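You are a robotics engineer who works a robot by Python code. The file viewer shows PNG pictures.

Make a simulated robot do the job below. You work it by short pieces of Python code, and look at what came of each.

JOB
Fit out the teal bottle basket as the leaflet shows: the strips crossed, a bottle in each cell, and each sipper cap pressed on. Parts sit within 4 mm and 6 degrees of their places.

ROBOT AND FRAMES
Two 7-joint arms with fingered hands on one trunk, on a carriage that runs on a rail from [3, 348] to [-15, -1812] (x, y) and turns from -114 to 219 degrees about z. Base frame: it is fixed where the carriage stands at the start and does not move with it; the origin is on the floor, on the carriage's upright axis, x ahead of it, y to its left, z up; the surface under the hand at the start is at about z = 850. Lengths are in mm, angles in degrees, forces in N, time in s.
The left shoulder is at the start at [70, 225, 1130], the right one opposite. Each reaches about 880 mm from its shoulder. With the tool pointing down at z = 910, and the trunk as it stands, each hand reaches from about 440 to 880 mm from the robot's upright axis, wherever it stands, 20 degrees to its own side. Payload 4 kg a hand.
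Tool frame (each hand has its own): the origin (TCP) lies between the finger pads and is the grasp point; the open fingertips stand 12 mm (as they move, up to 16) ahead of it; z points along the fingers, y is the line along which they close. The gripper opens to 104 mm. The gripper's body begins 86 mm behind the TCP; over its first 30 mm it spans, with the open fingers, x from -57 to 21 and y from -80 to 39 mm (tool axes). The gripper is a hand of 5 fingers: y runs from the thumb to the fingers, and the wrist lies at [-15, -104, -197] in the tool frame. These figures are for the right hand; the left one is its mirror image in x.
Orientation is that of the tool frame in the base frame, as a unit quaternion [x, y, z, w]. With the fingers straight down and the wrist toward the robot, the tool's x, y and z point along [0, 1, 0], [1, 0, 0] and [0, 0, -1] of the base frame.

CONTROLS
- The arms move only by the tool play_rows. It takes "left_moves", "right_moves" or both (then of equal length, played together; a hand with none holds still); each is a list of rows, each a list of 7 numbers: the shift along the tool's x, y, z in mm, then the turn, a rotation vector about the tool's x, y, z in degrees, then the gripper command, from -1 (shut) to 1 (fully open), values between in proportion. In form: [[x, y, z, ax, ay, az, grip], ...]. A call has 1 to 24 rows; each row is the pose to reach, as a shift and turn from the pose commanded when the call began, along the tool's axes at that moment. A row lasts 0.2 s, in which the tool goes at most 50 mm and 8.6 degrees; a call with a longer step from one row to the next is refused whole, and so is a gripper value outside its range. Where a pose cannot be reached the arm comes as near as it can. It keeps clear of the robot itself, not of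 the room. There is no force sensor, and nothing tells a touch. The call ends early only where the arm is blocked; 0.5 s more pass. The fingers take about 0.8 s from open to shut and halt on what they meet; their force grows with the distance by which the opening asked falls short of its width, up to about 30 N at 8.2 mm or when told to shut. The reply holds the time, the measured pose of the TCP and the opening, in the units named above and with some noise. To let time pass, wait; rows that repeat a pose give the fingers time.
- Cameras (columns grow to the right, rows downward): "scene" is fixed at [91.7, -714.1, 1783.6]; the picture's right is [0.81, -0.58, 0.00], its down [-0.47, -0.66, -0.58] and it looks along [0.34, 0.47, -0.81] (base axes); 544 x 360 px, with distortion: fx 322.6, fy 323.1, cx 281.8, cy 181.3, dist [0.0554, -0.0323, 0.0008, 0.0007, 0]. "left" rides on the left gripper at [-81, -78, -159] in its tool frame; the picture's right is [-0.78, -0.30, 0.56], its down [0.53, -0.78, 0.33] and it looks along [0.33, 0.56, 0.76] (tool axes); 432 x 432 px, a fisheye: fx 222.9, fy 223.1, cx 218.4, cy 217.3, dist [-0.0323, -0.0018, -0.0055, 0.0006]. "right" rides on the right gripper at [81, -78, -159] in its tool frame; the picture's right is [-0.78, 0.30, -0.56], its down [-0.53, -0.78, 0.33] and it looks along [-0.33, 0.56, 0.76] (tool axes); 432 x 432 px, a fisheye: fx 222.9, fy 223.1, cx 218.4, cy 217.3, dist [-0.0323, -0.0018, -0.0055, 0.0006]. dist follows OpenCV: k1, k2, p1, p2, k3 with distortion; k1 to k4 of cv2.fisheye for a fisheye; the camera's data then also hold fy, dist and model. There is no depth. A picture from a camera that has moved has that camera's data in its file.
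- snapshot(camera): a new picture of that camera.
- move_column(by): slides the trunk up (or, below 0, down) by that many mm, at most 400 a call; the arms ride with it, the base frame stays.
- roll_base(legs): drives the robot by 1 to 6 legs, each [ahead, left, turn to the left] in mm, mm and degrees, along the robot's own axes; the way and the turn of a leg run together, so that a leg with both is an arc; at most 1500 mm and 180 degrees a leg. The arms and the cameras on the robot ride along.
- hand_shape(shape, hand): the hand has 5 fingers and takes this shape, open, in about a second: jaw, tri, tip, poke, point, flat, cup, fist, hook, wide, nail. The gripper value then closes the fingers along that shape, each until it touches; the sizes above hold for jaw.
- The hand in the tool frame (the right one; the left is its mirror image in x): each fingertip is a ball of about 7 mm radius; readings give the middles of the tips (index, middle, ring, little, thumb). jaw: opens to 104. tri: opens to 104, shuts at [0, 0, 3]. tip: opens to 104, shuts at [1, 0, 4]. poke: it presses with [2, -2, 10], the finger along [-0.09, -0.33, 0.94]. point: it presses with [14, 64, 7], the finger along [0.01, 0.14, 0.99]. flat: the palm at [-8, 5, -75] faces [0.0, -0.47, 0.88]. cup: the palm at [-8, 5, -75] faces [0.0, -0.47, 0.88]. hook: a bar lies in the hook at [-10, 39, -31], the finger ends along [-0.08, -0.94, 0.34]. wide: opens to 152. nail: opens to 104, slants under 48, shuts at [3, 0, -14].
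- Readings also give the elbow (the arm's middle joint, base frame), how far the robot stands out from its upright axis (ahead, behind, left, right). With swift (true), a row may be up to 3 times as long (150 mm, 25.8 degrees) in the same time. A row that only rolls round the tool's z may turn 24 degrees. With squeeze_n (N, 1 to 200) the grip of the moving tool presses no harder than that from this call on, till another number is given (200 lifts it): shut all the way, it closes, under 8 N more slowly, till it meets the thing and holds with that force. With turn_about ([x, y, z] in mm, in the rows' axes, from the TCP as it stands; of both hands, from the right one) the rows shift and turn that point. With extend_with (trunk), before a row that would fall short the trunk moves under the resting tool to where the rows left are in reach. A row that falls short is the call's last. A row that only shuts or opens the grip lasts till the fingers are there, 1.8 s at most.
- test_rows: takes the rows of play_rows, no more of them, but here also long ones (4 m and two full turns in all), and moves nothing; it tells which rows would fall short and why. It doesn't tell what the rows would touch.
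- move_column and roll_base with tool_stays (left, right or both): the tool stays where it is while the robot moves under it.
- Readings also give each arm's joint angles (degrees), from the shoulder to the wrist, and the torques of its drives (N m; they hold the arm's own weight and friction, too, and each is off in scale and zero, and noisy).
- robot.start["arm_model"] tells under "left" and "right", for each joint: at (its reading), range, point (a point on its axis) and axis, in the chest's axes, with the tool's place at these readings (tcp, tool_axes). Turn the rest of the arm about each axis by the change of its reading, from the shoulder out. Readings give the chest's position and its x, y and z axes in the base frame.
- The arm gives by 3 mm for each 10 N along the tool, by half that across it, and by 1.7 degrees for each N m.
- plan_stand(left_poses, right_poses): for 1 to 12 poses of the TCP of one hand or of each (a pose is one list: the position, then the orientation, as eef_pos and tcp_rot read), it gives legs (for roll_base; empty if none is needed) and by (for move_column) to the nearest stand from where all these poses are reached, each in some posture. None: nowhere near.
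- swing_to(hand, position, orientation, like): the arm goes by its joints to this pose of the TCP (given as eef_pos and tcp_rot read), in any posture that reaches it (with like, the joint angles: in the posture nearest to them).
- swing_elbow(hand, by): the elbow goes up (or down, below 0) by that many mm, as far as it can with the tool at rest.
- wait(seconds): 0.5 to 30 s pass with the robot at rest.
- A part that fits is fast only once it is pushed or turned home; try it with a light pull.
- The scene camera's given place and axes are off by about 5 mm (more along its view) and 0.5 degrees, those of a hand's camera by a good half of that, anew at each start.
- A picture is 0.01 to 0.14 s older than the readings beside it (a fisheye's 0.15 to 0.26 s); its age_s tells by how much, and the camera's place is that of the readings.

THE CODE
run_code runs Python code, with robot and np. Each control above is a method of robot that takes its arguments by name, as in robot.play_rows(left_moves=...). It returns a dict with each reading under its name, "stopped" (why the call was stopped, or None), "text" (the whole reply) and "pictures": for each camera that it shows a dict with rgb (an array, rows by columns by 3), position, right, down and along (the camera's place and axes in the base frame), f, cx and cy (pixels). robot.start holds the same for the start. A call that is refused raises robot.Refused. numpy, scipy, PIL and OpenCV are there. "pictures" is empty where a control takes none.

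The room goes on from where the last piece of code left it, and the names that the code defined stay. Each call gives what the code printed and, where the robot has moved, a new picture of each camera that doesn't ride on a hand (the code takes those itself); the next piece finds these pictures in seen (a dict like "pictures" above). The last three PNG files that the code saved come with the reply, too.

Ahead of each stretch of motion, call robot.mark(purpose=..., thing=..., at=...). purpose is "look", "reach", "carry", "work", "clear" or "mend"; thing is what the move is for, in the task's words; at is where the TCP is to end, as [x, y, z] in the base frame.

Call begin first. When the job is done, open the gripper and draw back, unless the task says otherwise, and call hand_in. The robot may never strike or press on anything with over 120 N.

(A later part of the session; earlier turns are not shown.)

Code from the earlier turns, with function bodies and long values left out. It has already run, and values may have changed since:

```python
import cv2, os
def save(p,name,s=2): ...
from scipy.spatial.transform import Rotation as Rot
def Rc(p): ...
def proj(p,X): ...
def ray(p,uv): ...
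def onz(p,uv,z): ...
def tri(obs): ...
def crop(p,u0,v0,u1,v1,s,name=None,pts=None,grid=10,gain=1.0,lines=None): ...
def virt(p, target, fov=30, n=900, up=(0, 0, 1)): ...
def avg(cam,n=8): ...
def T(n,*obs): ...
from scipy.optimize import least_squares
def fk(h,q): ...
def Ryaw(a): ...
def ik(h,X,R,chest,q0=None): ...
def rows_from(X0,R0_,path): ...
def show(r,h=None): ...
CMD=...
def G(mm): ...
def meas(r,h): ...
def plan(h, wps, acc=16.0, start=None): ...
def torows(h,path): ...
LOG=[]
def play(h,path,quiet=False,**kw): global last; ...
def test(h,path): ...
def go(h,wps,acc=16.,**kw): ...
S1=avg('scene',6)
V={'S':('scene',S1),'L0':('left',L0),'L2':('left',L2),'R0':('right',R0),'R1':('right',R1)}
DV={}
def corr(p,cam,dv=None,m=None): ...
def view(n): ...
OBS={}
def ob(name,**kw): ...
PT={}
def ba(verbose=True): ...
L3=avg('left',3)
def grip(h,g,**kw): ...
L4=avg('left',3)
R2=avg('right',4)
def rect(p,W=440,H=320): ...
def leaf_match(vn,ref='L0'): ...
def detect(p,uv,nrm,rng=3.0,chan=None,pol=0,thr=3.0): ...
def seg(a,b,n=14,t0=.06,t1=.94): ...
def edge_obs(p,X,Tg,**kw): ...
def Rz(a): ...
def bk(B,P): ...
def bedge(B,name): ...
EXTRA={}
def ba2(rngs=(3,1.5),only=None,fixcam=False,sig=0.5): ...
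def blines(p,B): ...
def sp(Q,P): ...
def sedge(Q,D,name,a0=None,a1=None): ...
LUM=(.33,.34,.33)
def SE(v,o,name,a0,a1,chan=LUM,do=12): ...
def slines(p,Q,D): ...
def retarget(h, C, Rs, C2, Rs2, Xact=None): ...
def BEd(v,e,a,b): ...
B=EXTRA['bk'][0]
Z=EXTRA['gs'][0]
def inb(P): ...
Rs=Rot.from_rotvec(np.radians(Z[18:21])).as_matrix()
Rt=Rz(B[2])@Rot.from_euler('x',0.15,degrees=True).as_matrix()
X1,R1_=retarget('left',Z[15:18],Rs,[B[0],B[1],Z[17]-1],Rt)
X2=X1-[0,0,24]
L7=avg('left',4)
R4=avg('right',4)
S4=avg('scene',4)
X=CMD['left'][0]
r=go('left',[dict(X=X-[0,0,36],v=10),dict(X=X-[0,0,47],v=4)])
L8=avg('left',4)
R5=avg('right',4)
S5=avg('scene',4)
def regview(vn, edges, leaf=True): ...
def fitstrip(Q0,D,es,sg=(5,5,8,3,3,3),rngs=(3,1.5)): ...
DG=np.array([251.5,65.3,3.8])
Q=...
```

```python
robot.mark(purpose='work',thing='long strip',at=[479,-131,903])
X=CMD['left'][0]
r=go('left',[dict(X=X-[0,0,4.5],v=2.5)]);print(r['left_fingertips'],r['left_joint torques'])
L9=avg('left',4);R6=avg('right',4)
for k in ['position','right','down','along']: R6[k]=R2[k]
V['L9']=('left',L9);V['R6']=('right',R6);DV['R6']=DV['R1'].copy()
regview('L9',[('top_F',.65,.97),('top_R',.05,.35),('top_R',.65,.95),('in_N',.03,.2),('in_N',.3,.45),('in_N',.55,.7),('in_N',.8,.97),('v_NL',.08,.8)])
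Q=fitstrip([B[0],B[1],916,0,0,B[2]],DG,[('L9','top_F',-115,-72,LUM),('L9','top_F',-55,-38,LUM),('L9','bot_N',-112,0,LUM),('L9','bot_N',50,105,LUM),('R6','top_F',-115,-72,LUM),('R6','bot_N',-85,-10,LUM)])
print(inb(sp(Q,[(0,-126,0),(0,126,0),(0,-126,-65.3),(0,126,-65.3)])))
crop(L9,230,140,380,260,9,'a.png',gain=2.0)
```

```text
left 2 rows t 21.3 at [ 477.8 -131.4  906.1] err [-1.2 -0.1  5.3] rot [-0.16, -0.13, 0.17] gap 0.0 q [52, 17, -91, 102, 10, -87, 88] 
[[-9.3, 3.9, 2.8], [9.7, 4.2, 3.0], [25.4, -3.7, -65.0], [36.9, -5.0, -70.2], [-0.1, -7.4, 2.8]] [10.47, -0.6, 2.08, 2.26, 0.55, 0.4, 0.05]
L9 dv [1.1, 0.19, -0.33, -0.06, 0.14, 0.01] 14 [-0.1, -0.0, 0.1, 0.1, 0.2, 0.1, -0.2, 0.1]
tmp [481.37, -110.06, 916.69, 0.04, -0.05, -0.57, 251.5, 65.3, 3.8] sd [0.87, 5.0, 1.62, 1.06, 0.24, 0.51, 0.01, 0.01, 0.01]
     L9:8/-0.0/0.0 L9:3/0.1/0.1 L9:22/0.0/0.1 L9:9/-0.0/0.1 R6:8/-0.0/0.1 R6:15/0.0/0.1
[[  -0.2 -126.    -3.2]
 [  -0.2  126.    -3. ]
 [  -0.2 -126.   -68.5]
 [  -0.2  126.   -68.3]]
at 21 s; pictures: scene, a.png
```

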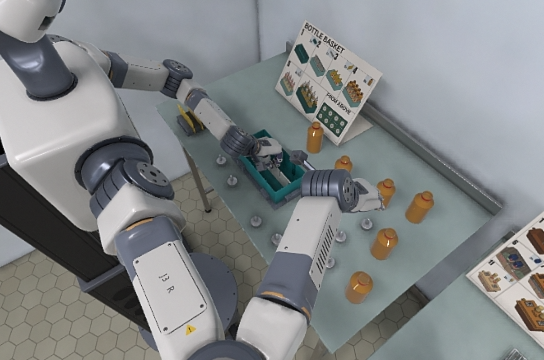

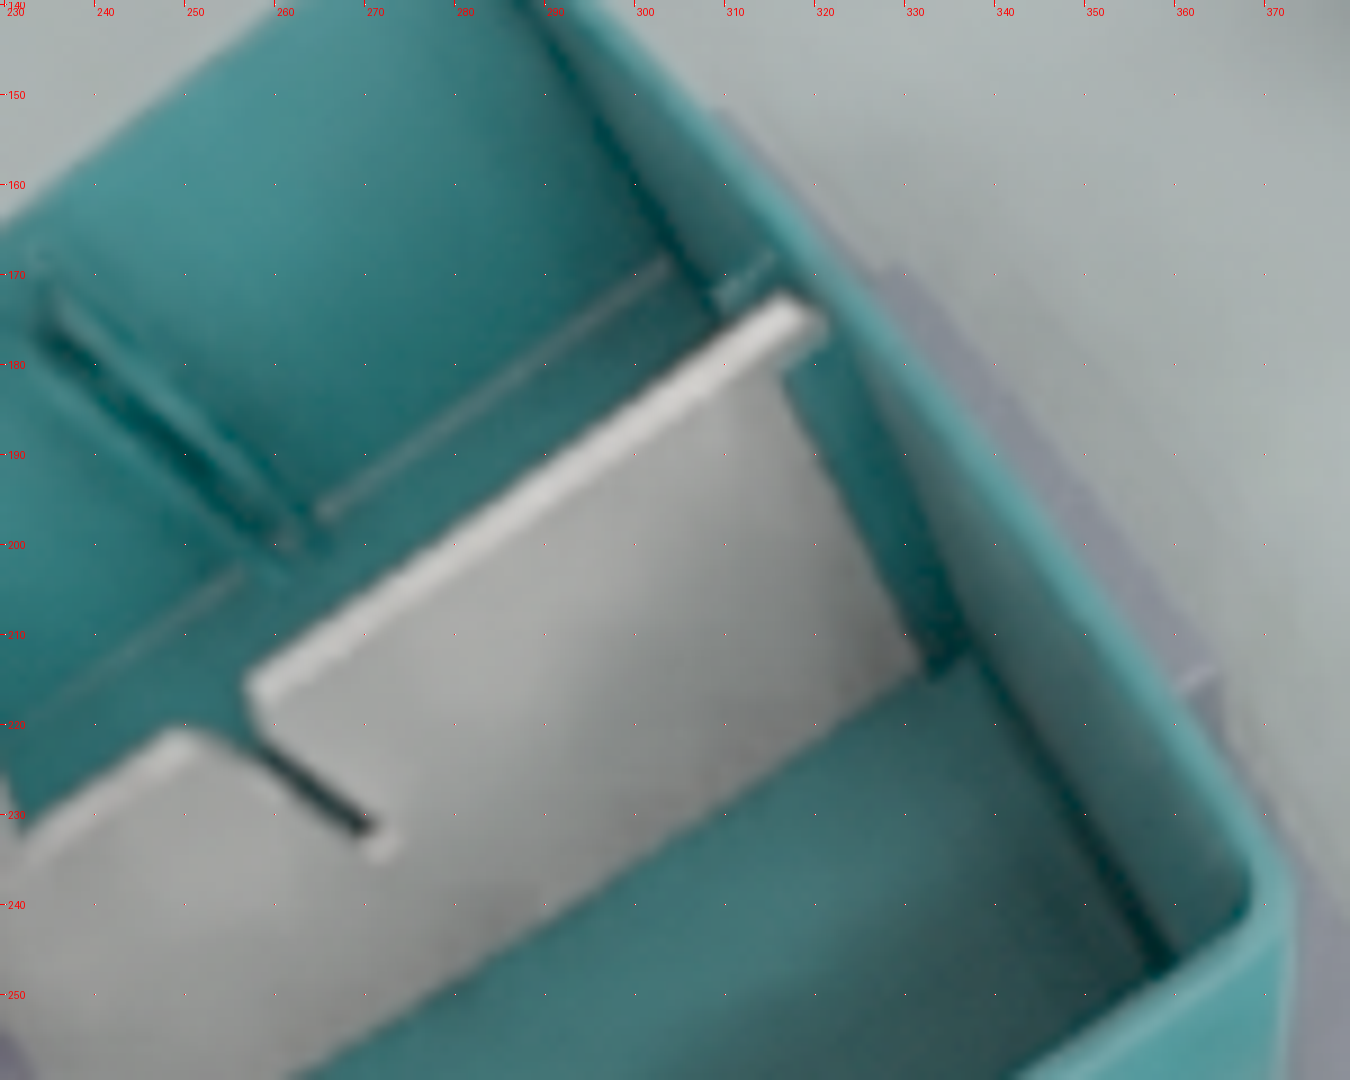

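```python
V['L4']=('left',L4);DV['L4']=DV['L3'].copy()
for k in ['position','right','down','along']: L4[k]=L3[k]
for n in ['y1L','y1R','y2L','y2R','y3L','y3R','y1B','y3B']: print(n,PT[n])
YC=(.5,.5,-1)
Z=np.r_[417.5,271,918,0,0,-.6, 384,271,918,0,0,-.6, 122,65,3.8, 350,271,918,0,0,-.6]
es=[]
for v in ['L2','L4']:
    es+=[SE(v,0,'top_F',-55,55 if v=='L2' else 10),SE(v,0,'R_F' if v=='L4' else 'R_N',8,58),SE(v,0,'L_N',6,35),SE(v,6,'top_F',-55,55),SE(v,15,'top_N',-55,55),SE(v,15,'R_N',10,58),SE(v,15,'L_F',6,30)]
es+=[SE('L0',o,'top_N',-55,55) for o in(0,6,15)]+[SE('L0',o,'R_N',8,55) for o in(0,6,15)]+[SE('L4',6,'R_F',8,58),SE('L4',6,'L_N',6,30)]
pm=Z.copy();EXTRA['ys']=[Z,pm,np.array([9,9,9,.1,2,.3]*2+[5,2,.3]+[9,9,9,.1,2,.3]),es]
ba2(rngs=(3,1.5),only=['ys'],fixcam=True);Z=EXTRA['ys'][0];YS=[Z[0:6],Z[6:12],Z[15:21]];DY=Z[12:15]
crop(L4,140,250,340,400,7,'a.png',lines=sum([slines(view('L4'),q,DY) for q in YS],[]),grid=0)
```

```text
y1L [418.  329.2 923.2]
y1R [417.  211.2 919.8]
y2L [384.5 331.  920.6]
y2R [383.6 211.9 919.9]
y3L [350.2 331.5 920.2]
y3R [348.2 211.3 919.6]
y1B [416.6 210.9 857.4]
y3B [350.1 210.8 860.9]
ys [417.35, 267.83, 920.96, -0.01, 0.93, -0.75, 383.3, 268.69, 919.8, -0.03, 0.29, -0.81, 115.62, 65.0, 3.45, 348.62, 270.98, 909.14, -0.02, -0.47, -0.91] sd [0.18, 0.67, 0.75, 0.1, 0.51, 0.14, 0.11, 0.71, 1.33, 0.1, 0.34, 0.11, 1.25, 2.0, 0.24, 0.21, 0.71, 1.29, 0.1, 0.42, 0.14]
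     L2:22/-0.1/0.1 L2:9/0.2/0.2 L2:3/0.2/0.4 L2:22/-0.4/0.2 L2:21/-0.3/0.3 L2:12/-0.1/0.1 L2:3/-0.9/0.2 L4:13/0.1/0.1 L4:12/-0.1/0.1 L4:6/-0.2/0.3 L4:22/0.3/0.2 L4:15/0.4/1.0 L4:12/-0.1/0.1 L4:5/0.1/0.3 L0:22/-0.2/0.8 L0:22/-0.1/0.7 L0:22/-0.2/0.2 L0:7/0.5/1.0 L0:11/0.0/0.7 L0:11/0.9/0.1 L4:12/-0.1/0.1 L4:4/0.5/0.7
at 21 s; pictures: a.png
```

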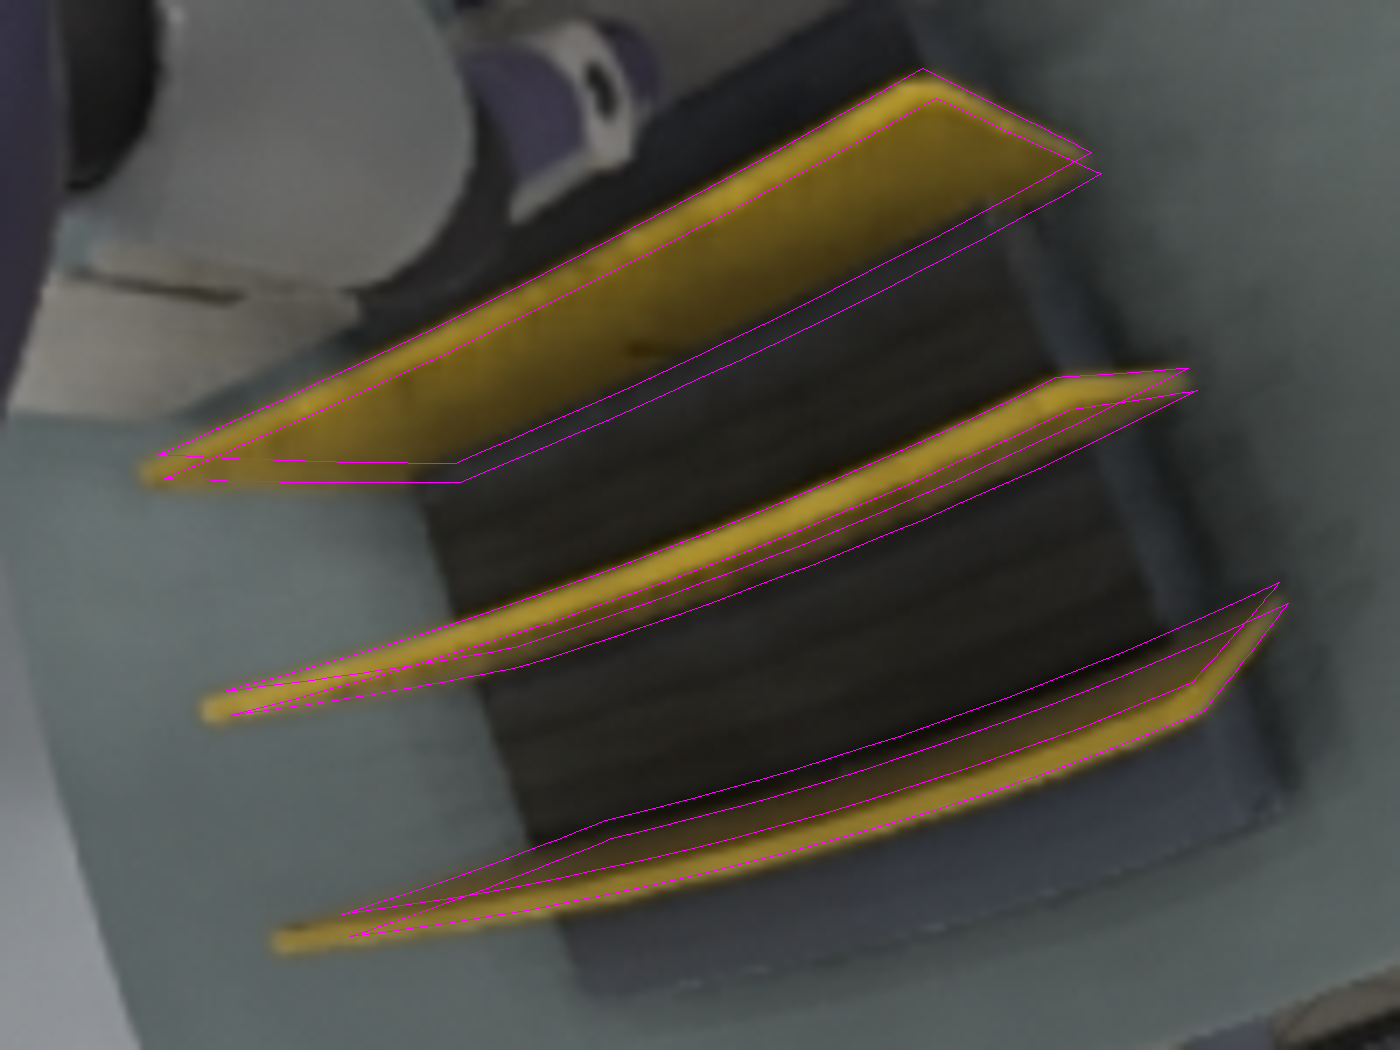

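```python
robot.mark(purpose='clear',thing='long strip',at=[479,-131,960])
X,R,_=CMD['left'];g=G(16)
p0=[(X+[0,0,4],R,-1.),(X+[0,0,4],R,g)]
play('left',p0)
robot.mark(purpose='reach',thing='first cross strip',at=[415,301,910])
path=plan('left',[dict(X=X+[-2,0,75],v=30,b=35),dict(X=(414.5,300,985),R=Ryaw(-0.6),b=45),dict(X=(414.5,300,940),v=25),dict(X=(414.5,300,910),v=12)])
print(len(path),test('left',path))
r=play('left',path);print(r['left_fingertips'])
L10=avg('left',3);S6=avg('scene',5)
crop(L10,130,170,400,400,5,'a.png',gain=1.3,grid=20)
```

```text
left 2 rows t 22.7 at [ 478.4 -132.4  905.9] err [-0.6 -1.1  1.1] rot [-0.24, 0.12, 0.17] gap 19.4 q [52, 17, -92, 102, 11, -87, 89] 
17 every row is in reach
left 17 rows t 26.7 at [412.6 301.1 910.6] err [-1.9  1.1  0.6] rot [0.16, 0.16, -0.37] gap 19.1 q [44, 87, -87, 116, 21, -30, 71] 
[[-9.0, 14.6, 2.7], [9.0, 14.9, 3.5], [25.3, -5.9, -56.3], [35.6, -7.9, -61.8], [-0.3, -15.7, 1.8]]
at 27 s; pictures: scene, a.png
```

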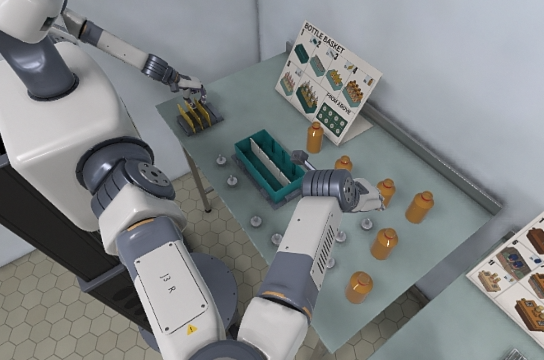

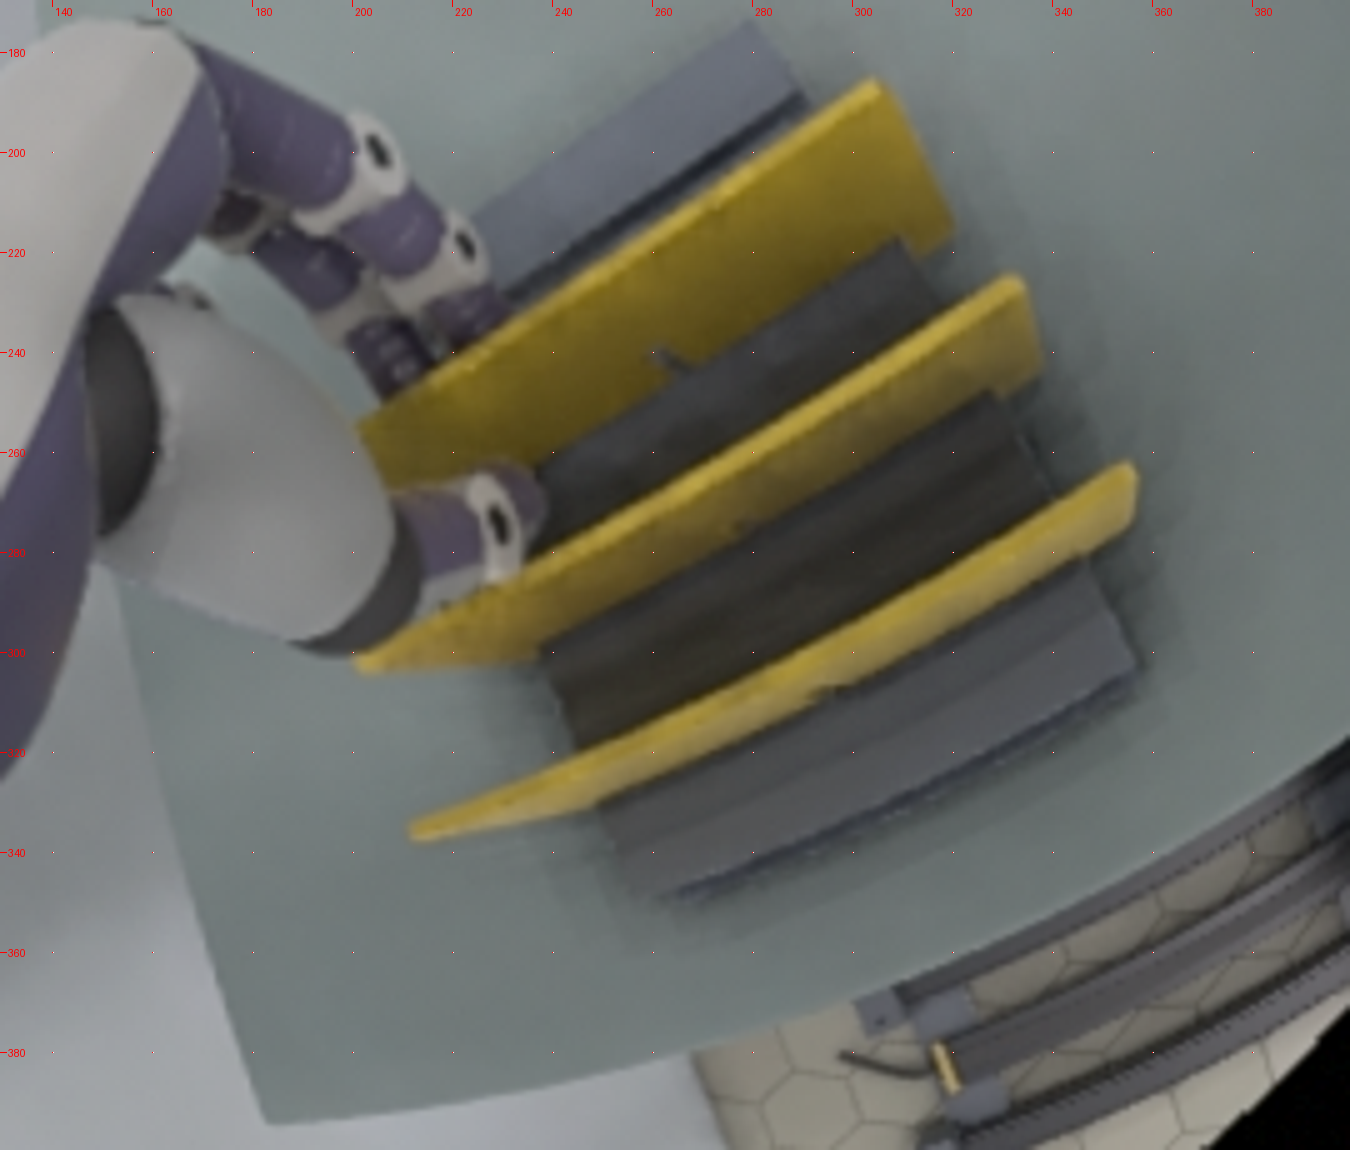

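```python
r=grip('left',-1);print(r['left_fingertips'])
L11=avg('left',3)
Rx=lambda a:Rot.from_euler('x',a,degrees=True).as_matrix()
Ry=lambda a:Rot.from_euler('y',a,degrees=True).as_matrix()
B=EXTRA['bk'][0];PITCH=64.4
def slot(k): return bk(B,[(0,k*PITCH,0)])[0]
C=slot(-1);Xh=np.array([C[0]+28,C[1]+3,992])
robot.mark(purpose='carry',thing='first cross strip',at=[float(Xh[0]),float(Xh[1]),909])
X=CMD['left'][0]
path=plan('left',[dict(X=X+[0,0,40],v=18),dict(X=X+[3,0,105],v=35,b=25),dict(X=Xh,R=Ryaw(-90.6)@Rx(-4),v=44)],acc=10)
print(len(path),test('left',path))
r=play('left',path);print(r['left_fingertips'])
L12=avg('left',5);R7=avg('right',5);S7=avg('scene',6)
for k in ['position','right','down','along']: R7[k]=R2[k]
V['L12']=('left',L12);V['R7']=('right',R7);V['S7']=('scene',S7);DV['R7']=DV['R1'].copy()
save(L12,'a.png',3);crop(R7,0,70,100,245,7,'b.png',gain=1.6);crop(S7,220,105,325,215,9,'c.png',gain=1.4)
```

```text
left 1 rows t 27.8 at [414.4 300.8 911.5] err [-0.1  0.8  1.5] rot [0.16, -0.0, -0.21] gap 0.0 q [44, 87, -87, 116, 21, -30, 71] 
[[-8.6, 3.2, 3.7], [9.0, 5.0, 3.3], [25.3, -5.9, -56.3], [35.6, -7.9, -61.8], [0.5, -8.8, 2.5]]
19 every row is in reach
left 19 rows t 32.0 at [ 510.  -171.6  993.1] err [ 1.1 -0.1  1.1] rot [-0.24, -0.02, -0.09] gap 0.0 q [69, 22, -85, 87, 93, -49, -36] 
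[[-10.4, 5.7, 5.1], [9.4, 5.9, 2.8], [26.0, -4.9, -66.4], [37.4, -4.9, -71.4], [0.4, -6.4, 2.6]]
at 32 s; pictures: scene, a.png, b.png, c.png
```

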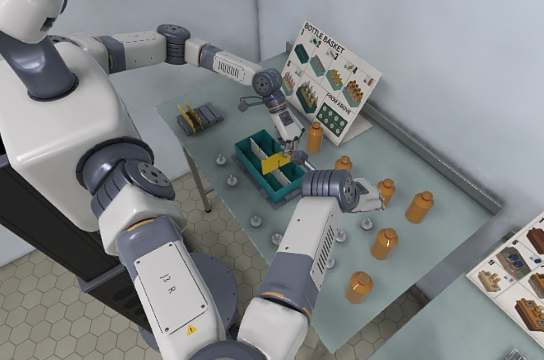

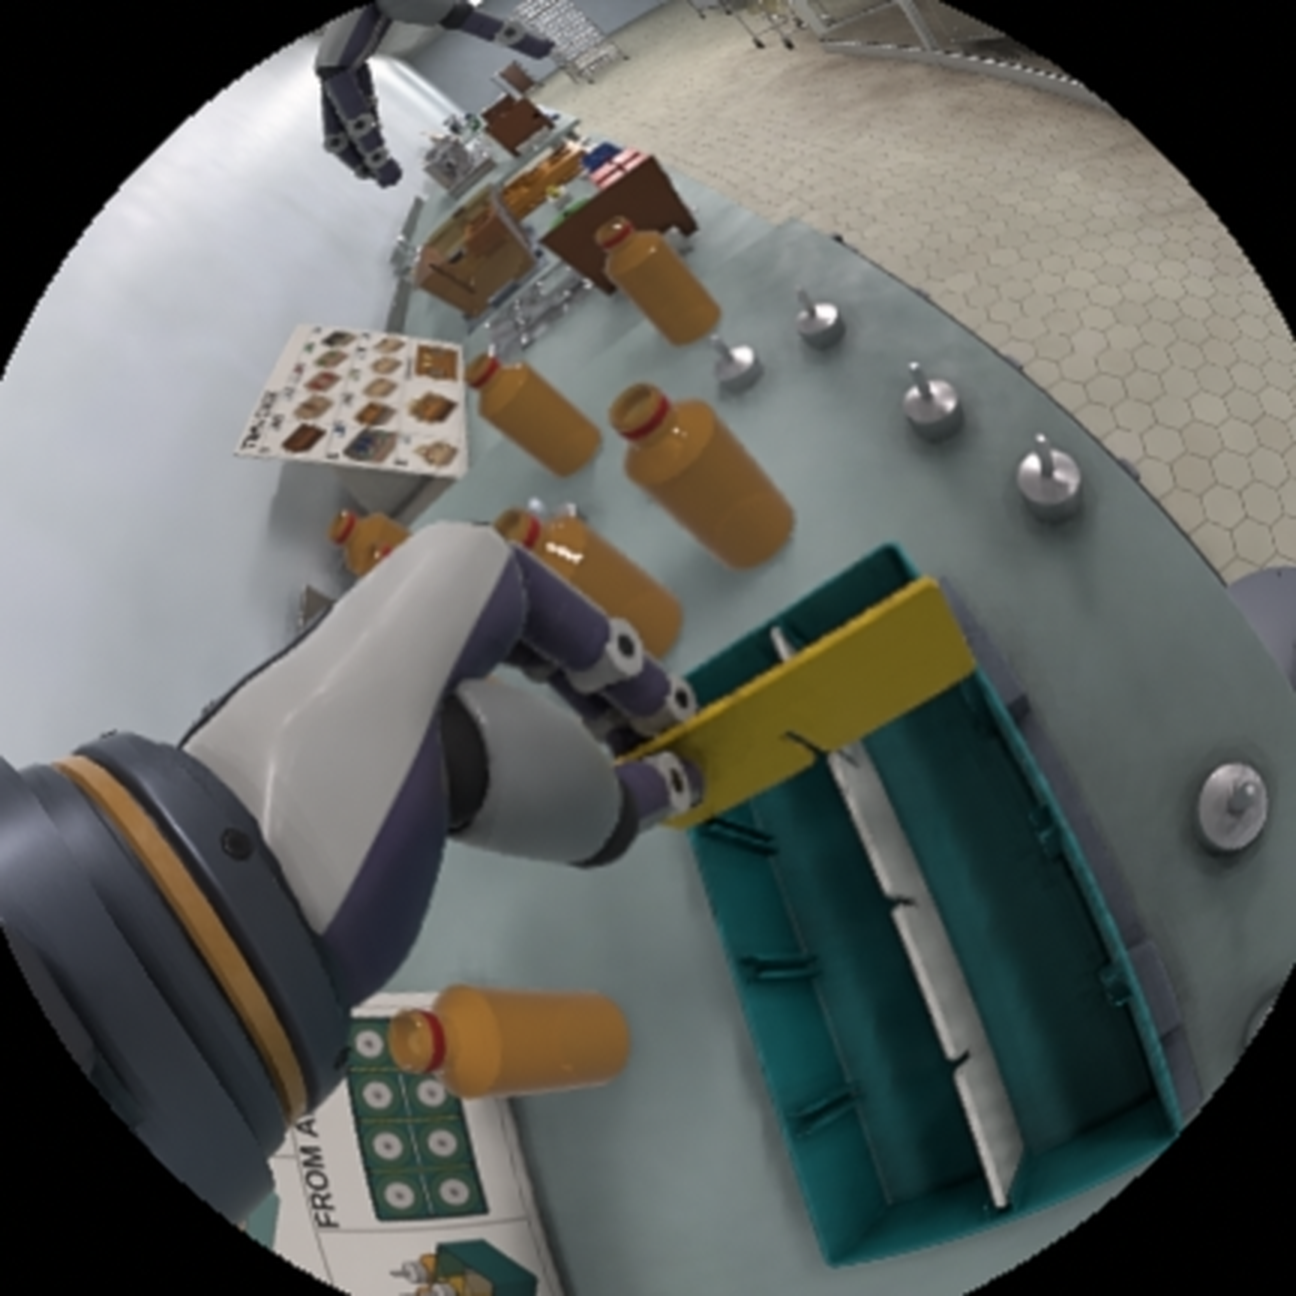

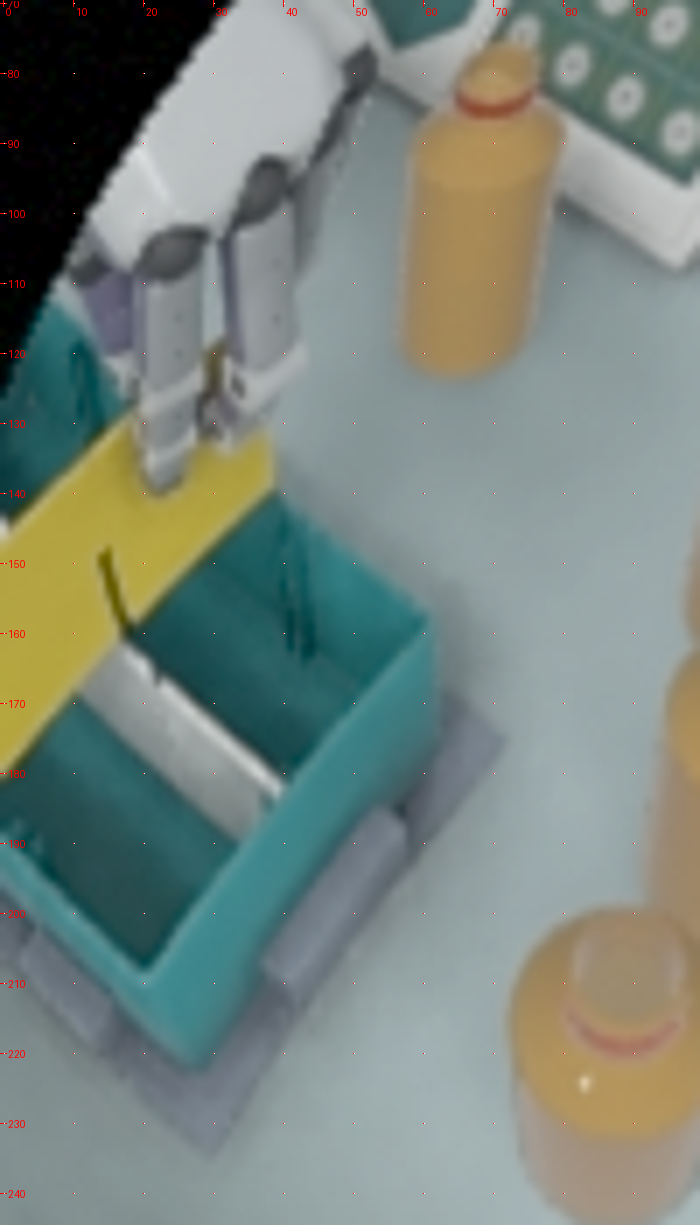

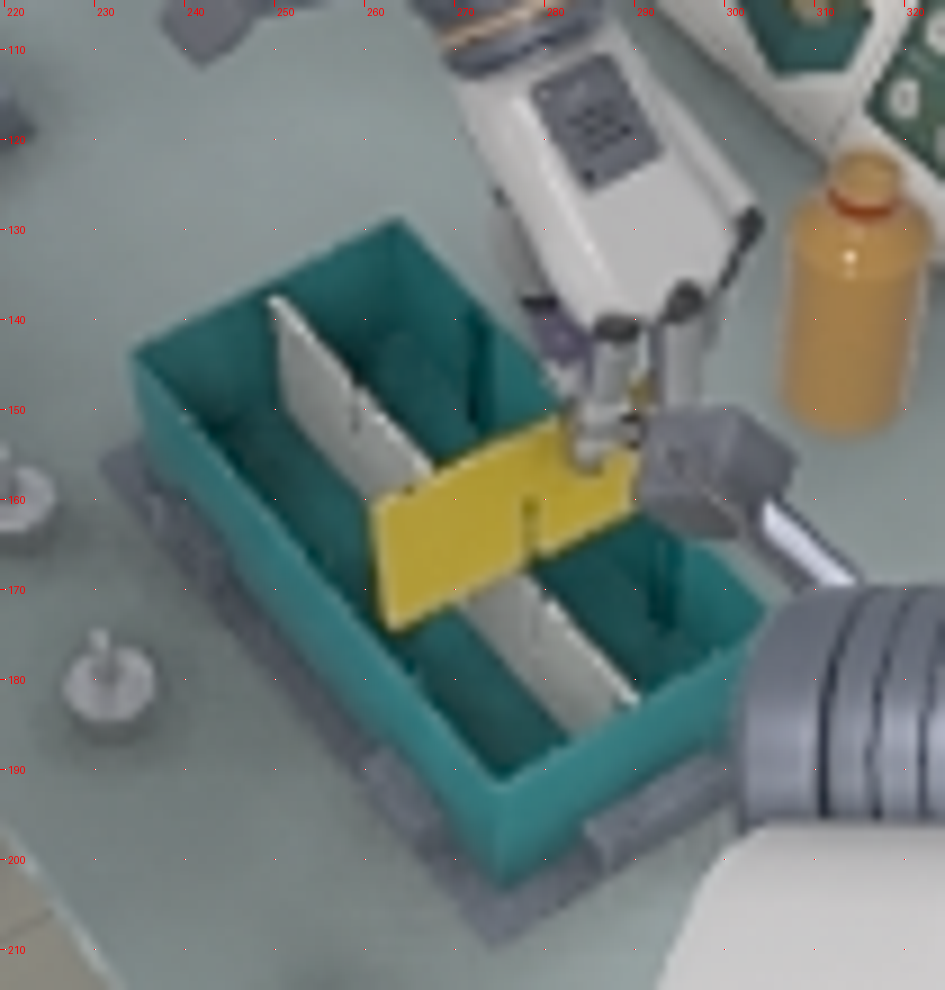

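```python
crop(L12,205,170,345,300,9,'a.png',gain=1.6)
crop(L12,105,315,225,425,9,'b.png',gain=1.2)
crop(L12,145,60,375,185,6,'c.png',gain=1.1)
def shift(a,b,box):
    u0,v0,u1,v1=box;A=cv2.cvtColor(a['rgb'],cv2.COLOR_RGB2GRAY).astype(np.float32)[v0:v1,u0:u1];Bb=cv2.cvtColor(b['rgb'],cv2.COLOR_RGB2GRAY).astype(np.float32)[v0:v1,u0:u1]
    W=np.eye(2,3,dtype=np.float32);cc,W=cv2.findTransformECC(A,Bb,W,cv2.MOTION_TRANSLATION,(3,50,1e-5),None,1);return W[:,2].round(2).tolist(),round(cc,3)
print(shift(S1,S7,(268,186,288,206)),shift(S1,S7,(228,136,244,152)),shift(R2,R7,(10,200,40,228)),shift(R2,R7,(52,150,68,170)),shift(R2,R7,(80,55,115,98)))
```

```text
([-0.12999999523162842, 0.15000000596046448], 0.938) ([0.05000000074505806, -0.03999999910593033], 0.996) ([-0.09000000357627869, 0.18000000715255737], 0.969) ([-0.5400000214576721, 0.3100000023841858], 0.971) ([-0.07000000029802322, 0.03999999910593033], 0.997)
at 32 s; pictures: a.png, b.png, c.png
```

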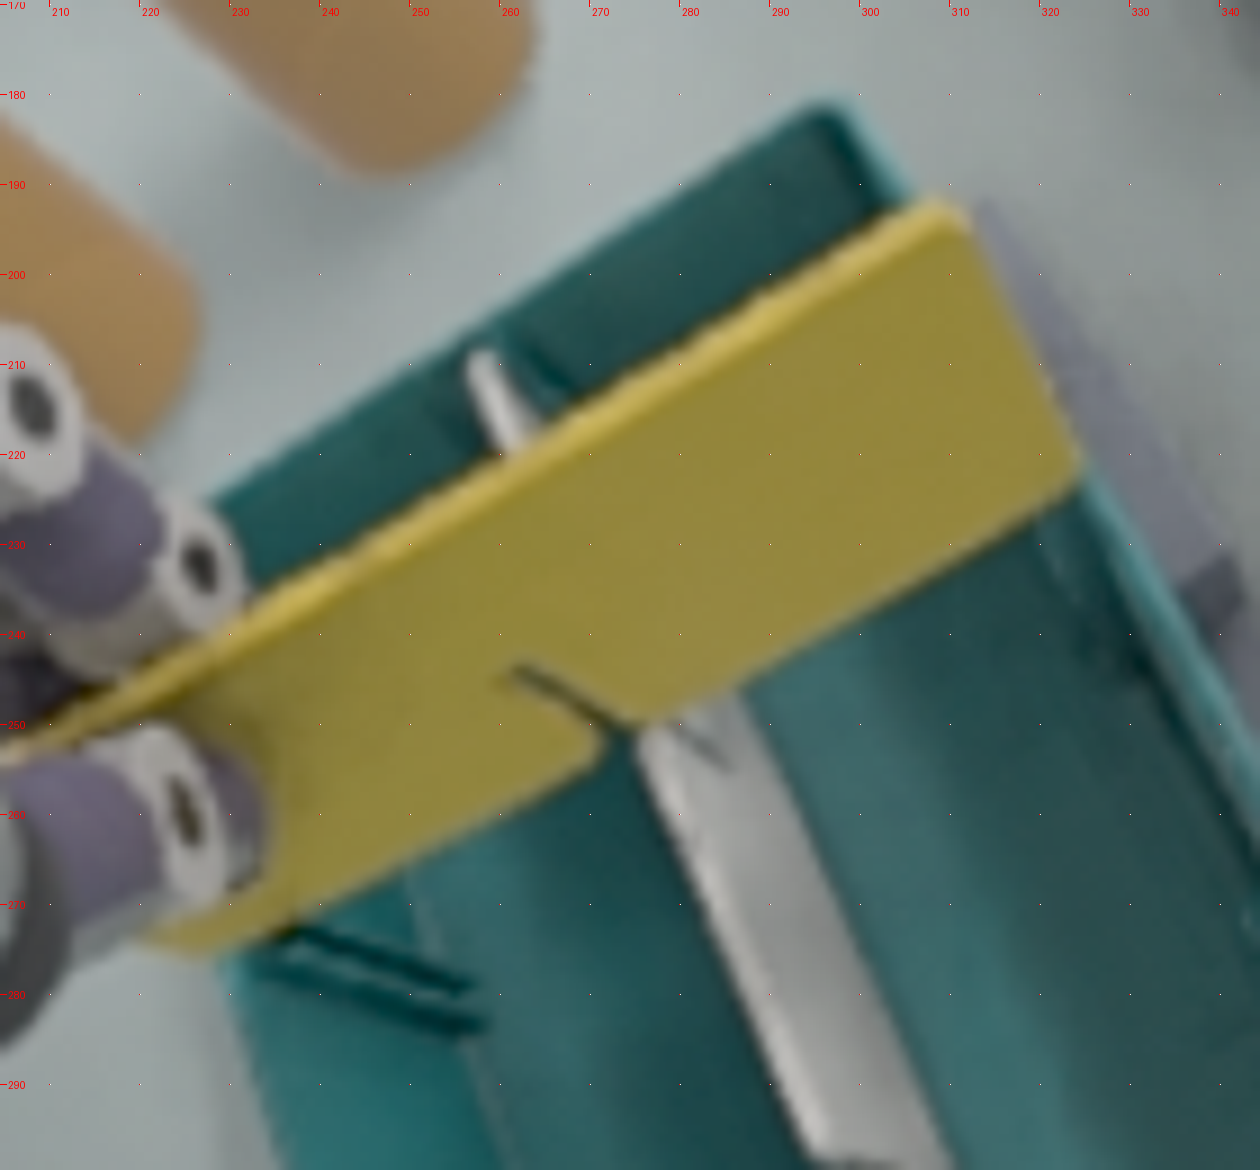

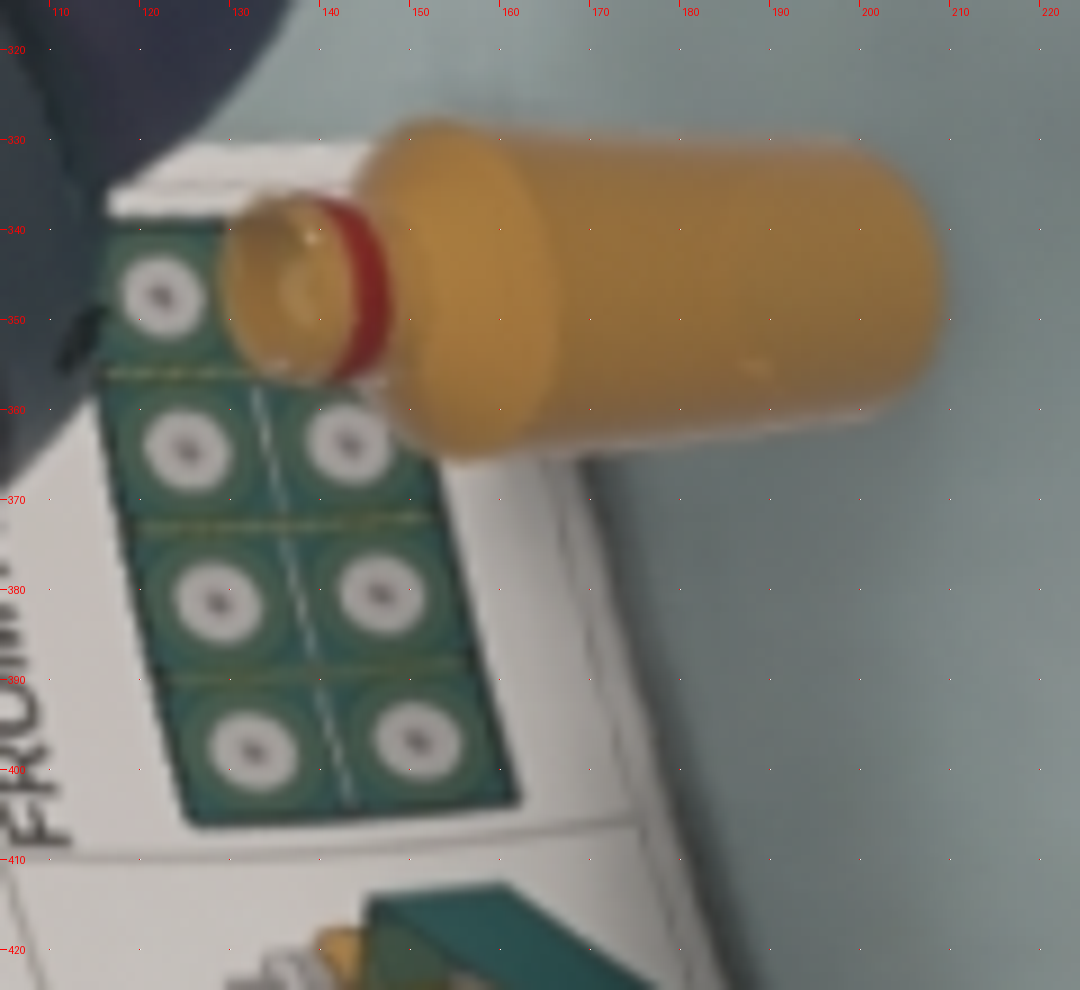

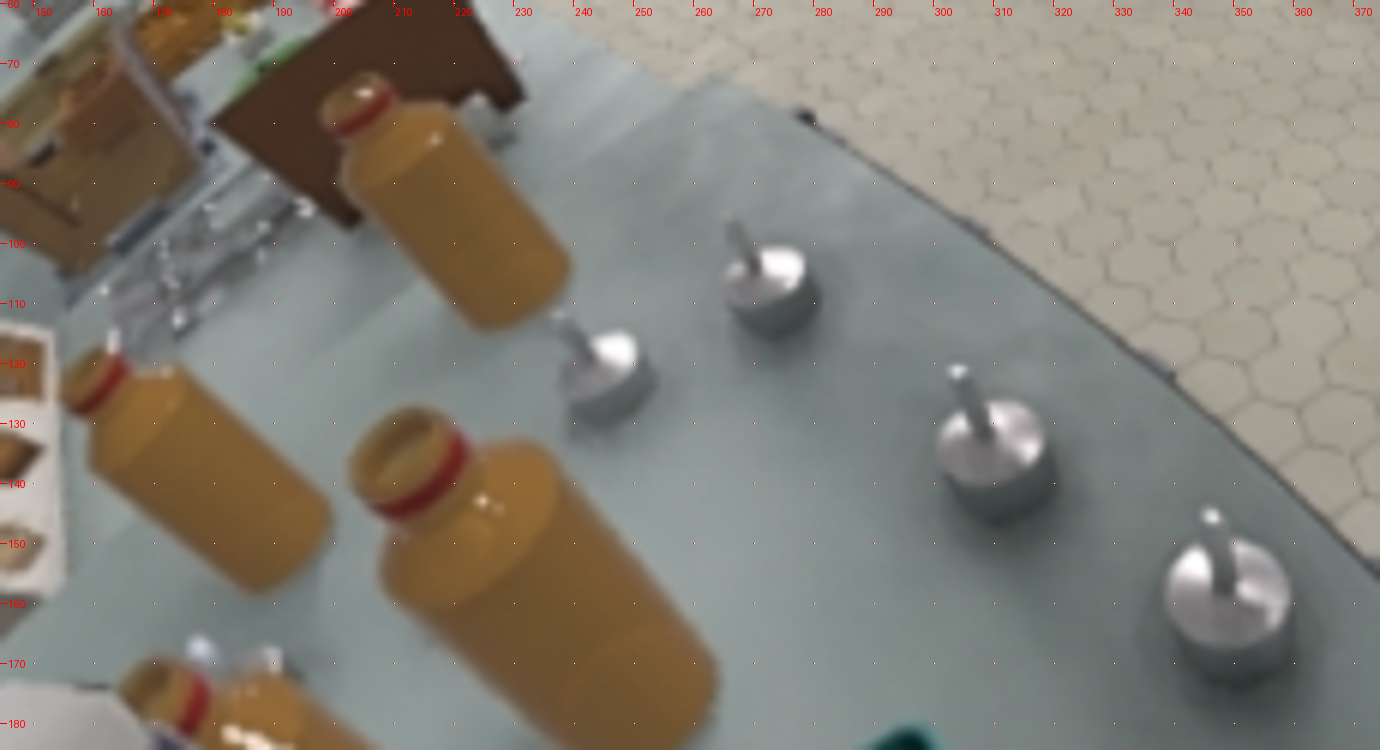

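```python
ob('fa1',L12=(132.7,398));ob('fa2',L12=(122.5,347.5));ob('fa3',L12=(150.9,396.9))
ob('b1',L12=(135.7,346.7));ob('b4',L12=(211.3,134));ob('b8',L12=(203,76))
ob('c4',L12=(272,105.3));ob('c6',L12=(349,157.8))
print(leaf_match('L12'))
for v in ['L4','L7','R3','R4','R5','R6','S3','S4','S5','S2','L8','L9']:
    for n in OBS: OBS[n].pop(v,None)
    V.pop(v,None)
EXTRA.pop('ys');GS=EXTRA.pop('gs')
E12=[('top_F',.03,.72),('top_L',.05,.4),('top_L',.6,.95),('top_R',.05,.7),('in_N',.03,.2),('in_N',.3,.45),('in_N',.55,.7),('v_FL',.1,.5)][:7]
EXTRA['bk'][3]+=[BEd('L12',*e) for e in E12]
import inspect
ba2(only=['bk'],rngs=(4,2,1.5))
print({v:DV[v].round(1).tolist() for v in V if v in DV})
DV['R7']=DV['R1'].copy();B=EXTRA['bk'][0]
crop(L12,205,170,405,430,5,'a.png',gain=1.6,lines=blines(view('L12'),B))
```

```text
0
scene [2.0, 0.21, -4.18, 0.06, 0.28, 0.31] [2.69, 2.54, 2.45, 0.13, 0.14, 0.11]
left [1.38, 3.03, -3.22, -0.04, -0.05, 0.18] [0.67, 0.57, 1.19, 0.11, 0.11, 0.1]
right [-0.48, -0.65, 2.13, 0.12, 0.03, 0.08] [1.03, 0.74, 1.48, 0.14, 0.16, 0.1]
bk [479.1, -112.61, -0.49, 923.49, 130.22, 259.21, 58.53, 2.13] sd [0.98, 0.56, 0.1, 1.3, 0.38, 0.56, 3.19, 0.22]
     L0:17/0.4/0.2 L0:18/0.4/0.2 L0:8/-0.5/0.1 L0:3/0.2/0.1 R0:18/-0.0/0.2 R0:8/-0.4/0.1 R0:3/0.2/0.1 R0:3/0.1/0.1 R0:7/0.0/0.2 R0:7/0.2/0.2 R0:4/-0.2/0.1 R0:3/0.4/0.3 S:10/0.0/0.1 S:18/-0.0/0.1 S:14/0.2/0.1 L2:5/0.1/0.1 L2:14/0.5/0.2 L5:7/-0.0/0.2 L5:7/-0.0/0.2 L5:8/-0.2/0.1 L5:3/-0.0/0.1 L5:3/0.1/0.2 L5:3/-0.1/0.1 L5:3/-0.1/0.1 L5:14/0.0/0.3 R1:11/0.2/0.2 R1:14/-0.5/0.1 R1:3/0.2/0.1 R1:7/-0.2/0.1 R1:7/-0.1/0.1 L6:7/-0.2/0.2 L6:7/-0.1/0.1 L6:8/-0.1/0.1 L6:3/-0.1/0.3 L6:3/-0.1/0.2 L6:3/-0.1/0.1 L6:3/-0.1/0.1 L6:14/0.1/0.2 L12:13/0.1/0.2 L12:1/-0.3/0.0 L12:12/0.0/0.1 L12:2/-0.0/0.0 L12:3/0.0/0.1
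{'L0': [0.5, -0.7, -0.4, 0.1, 0.0, -0.1], 'L2': [0.3, -0.5, 0.0, 0.1, -0.0, 0.0], 'R0': [0.4, 0.4, -0.3, -0.1, -0.0, 0.0], 'R1': [0.5, 0.1, 0.3, 0.0, 0.2, 0.0], 'L3': [0.4, 0.7, -0.1, -0.0, 0.0, -0.0], 'L5': [-2.1, 2.3, 0.9, -0.0, -0.0, 0.1], 'L6': [-0.4, -0.7, 0.3, -0.0, 0.1, 0.4], 'L12': [0.8, 0.5, -0.7, -0.7, 0.0, -0.6], 'R7': [0.0, 0.0, 0.0, -0.0, -0.0, 0.0]}
at 32 s; pictures: a.png
```

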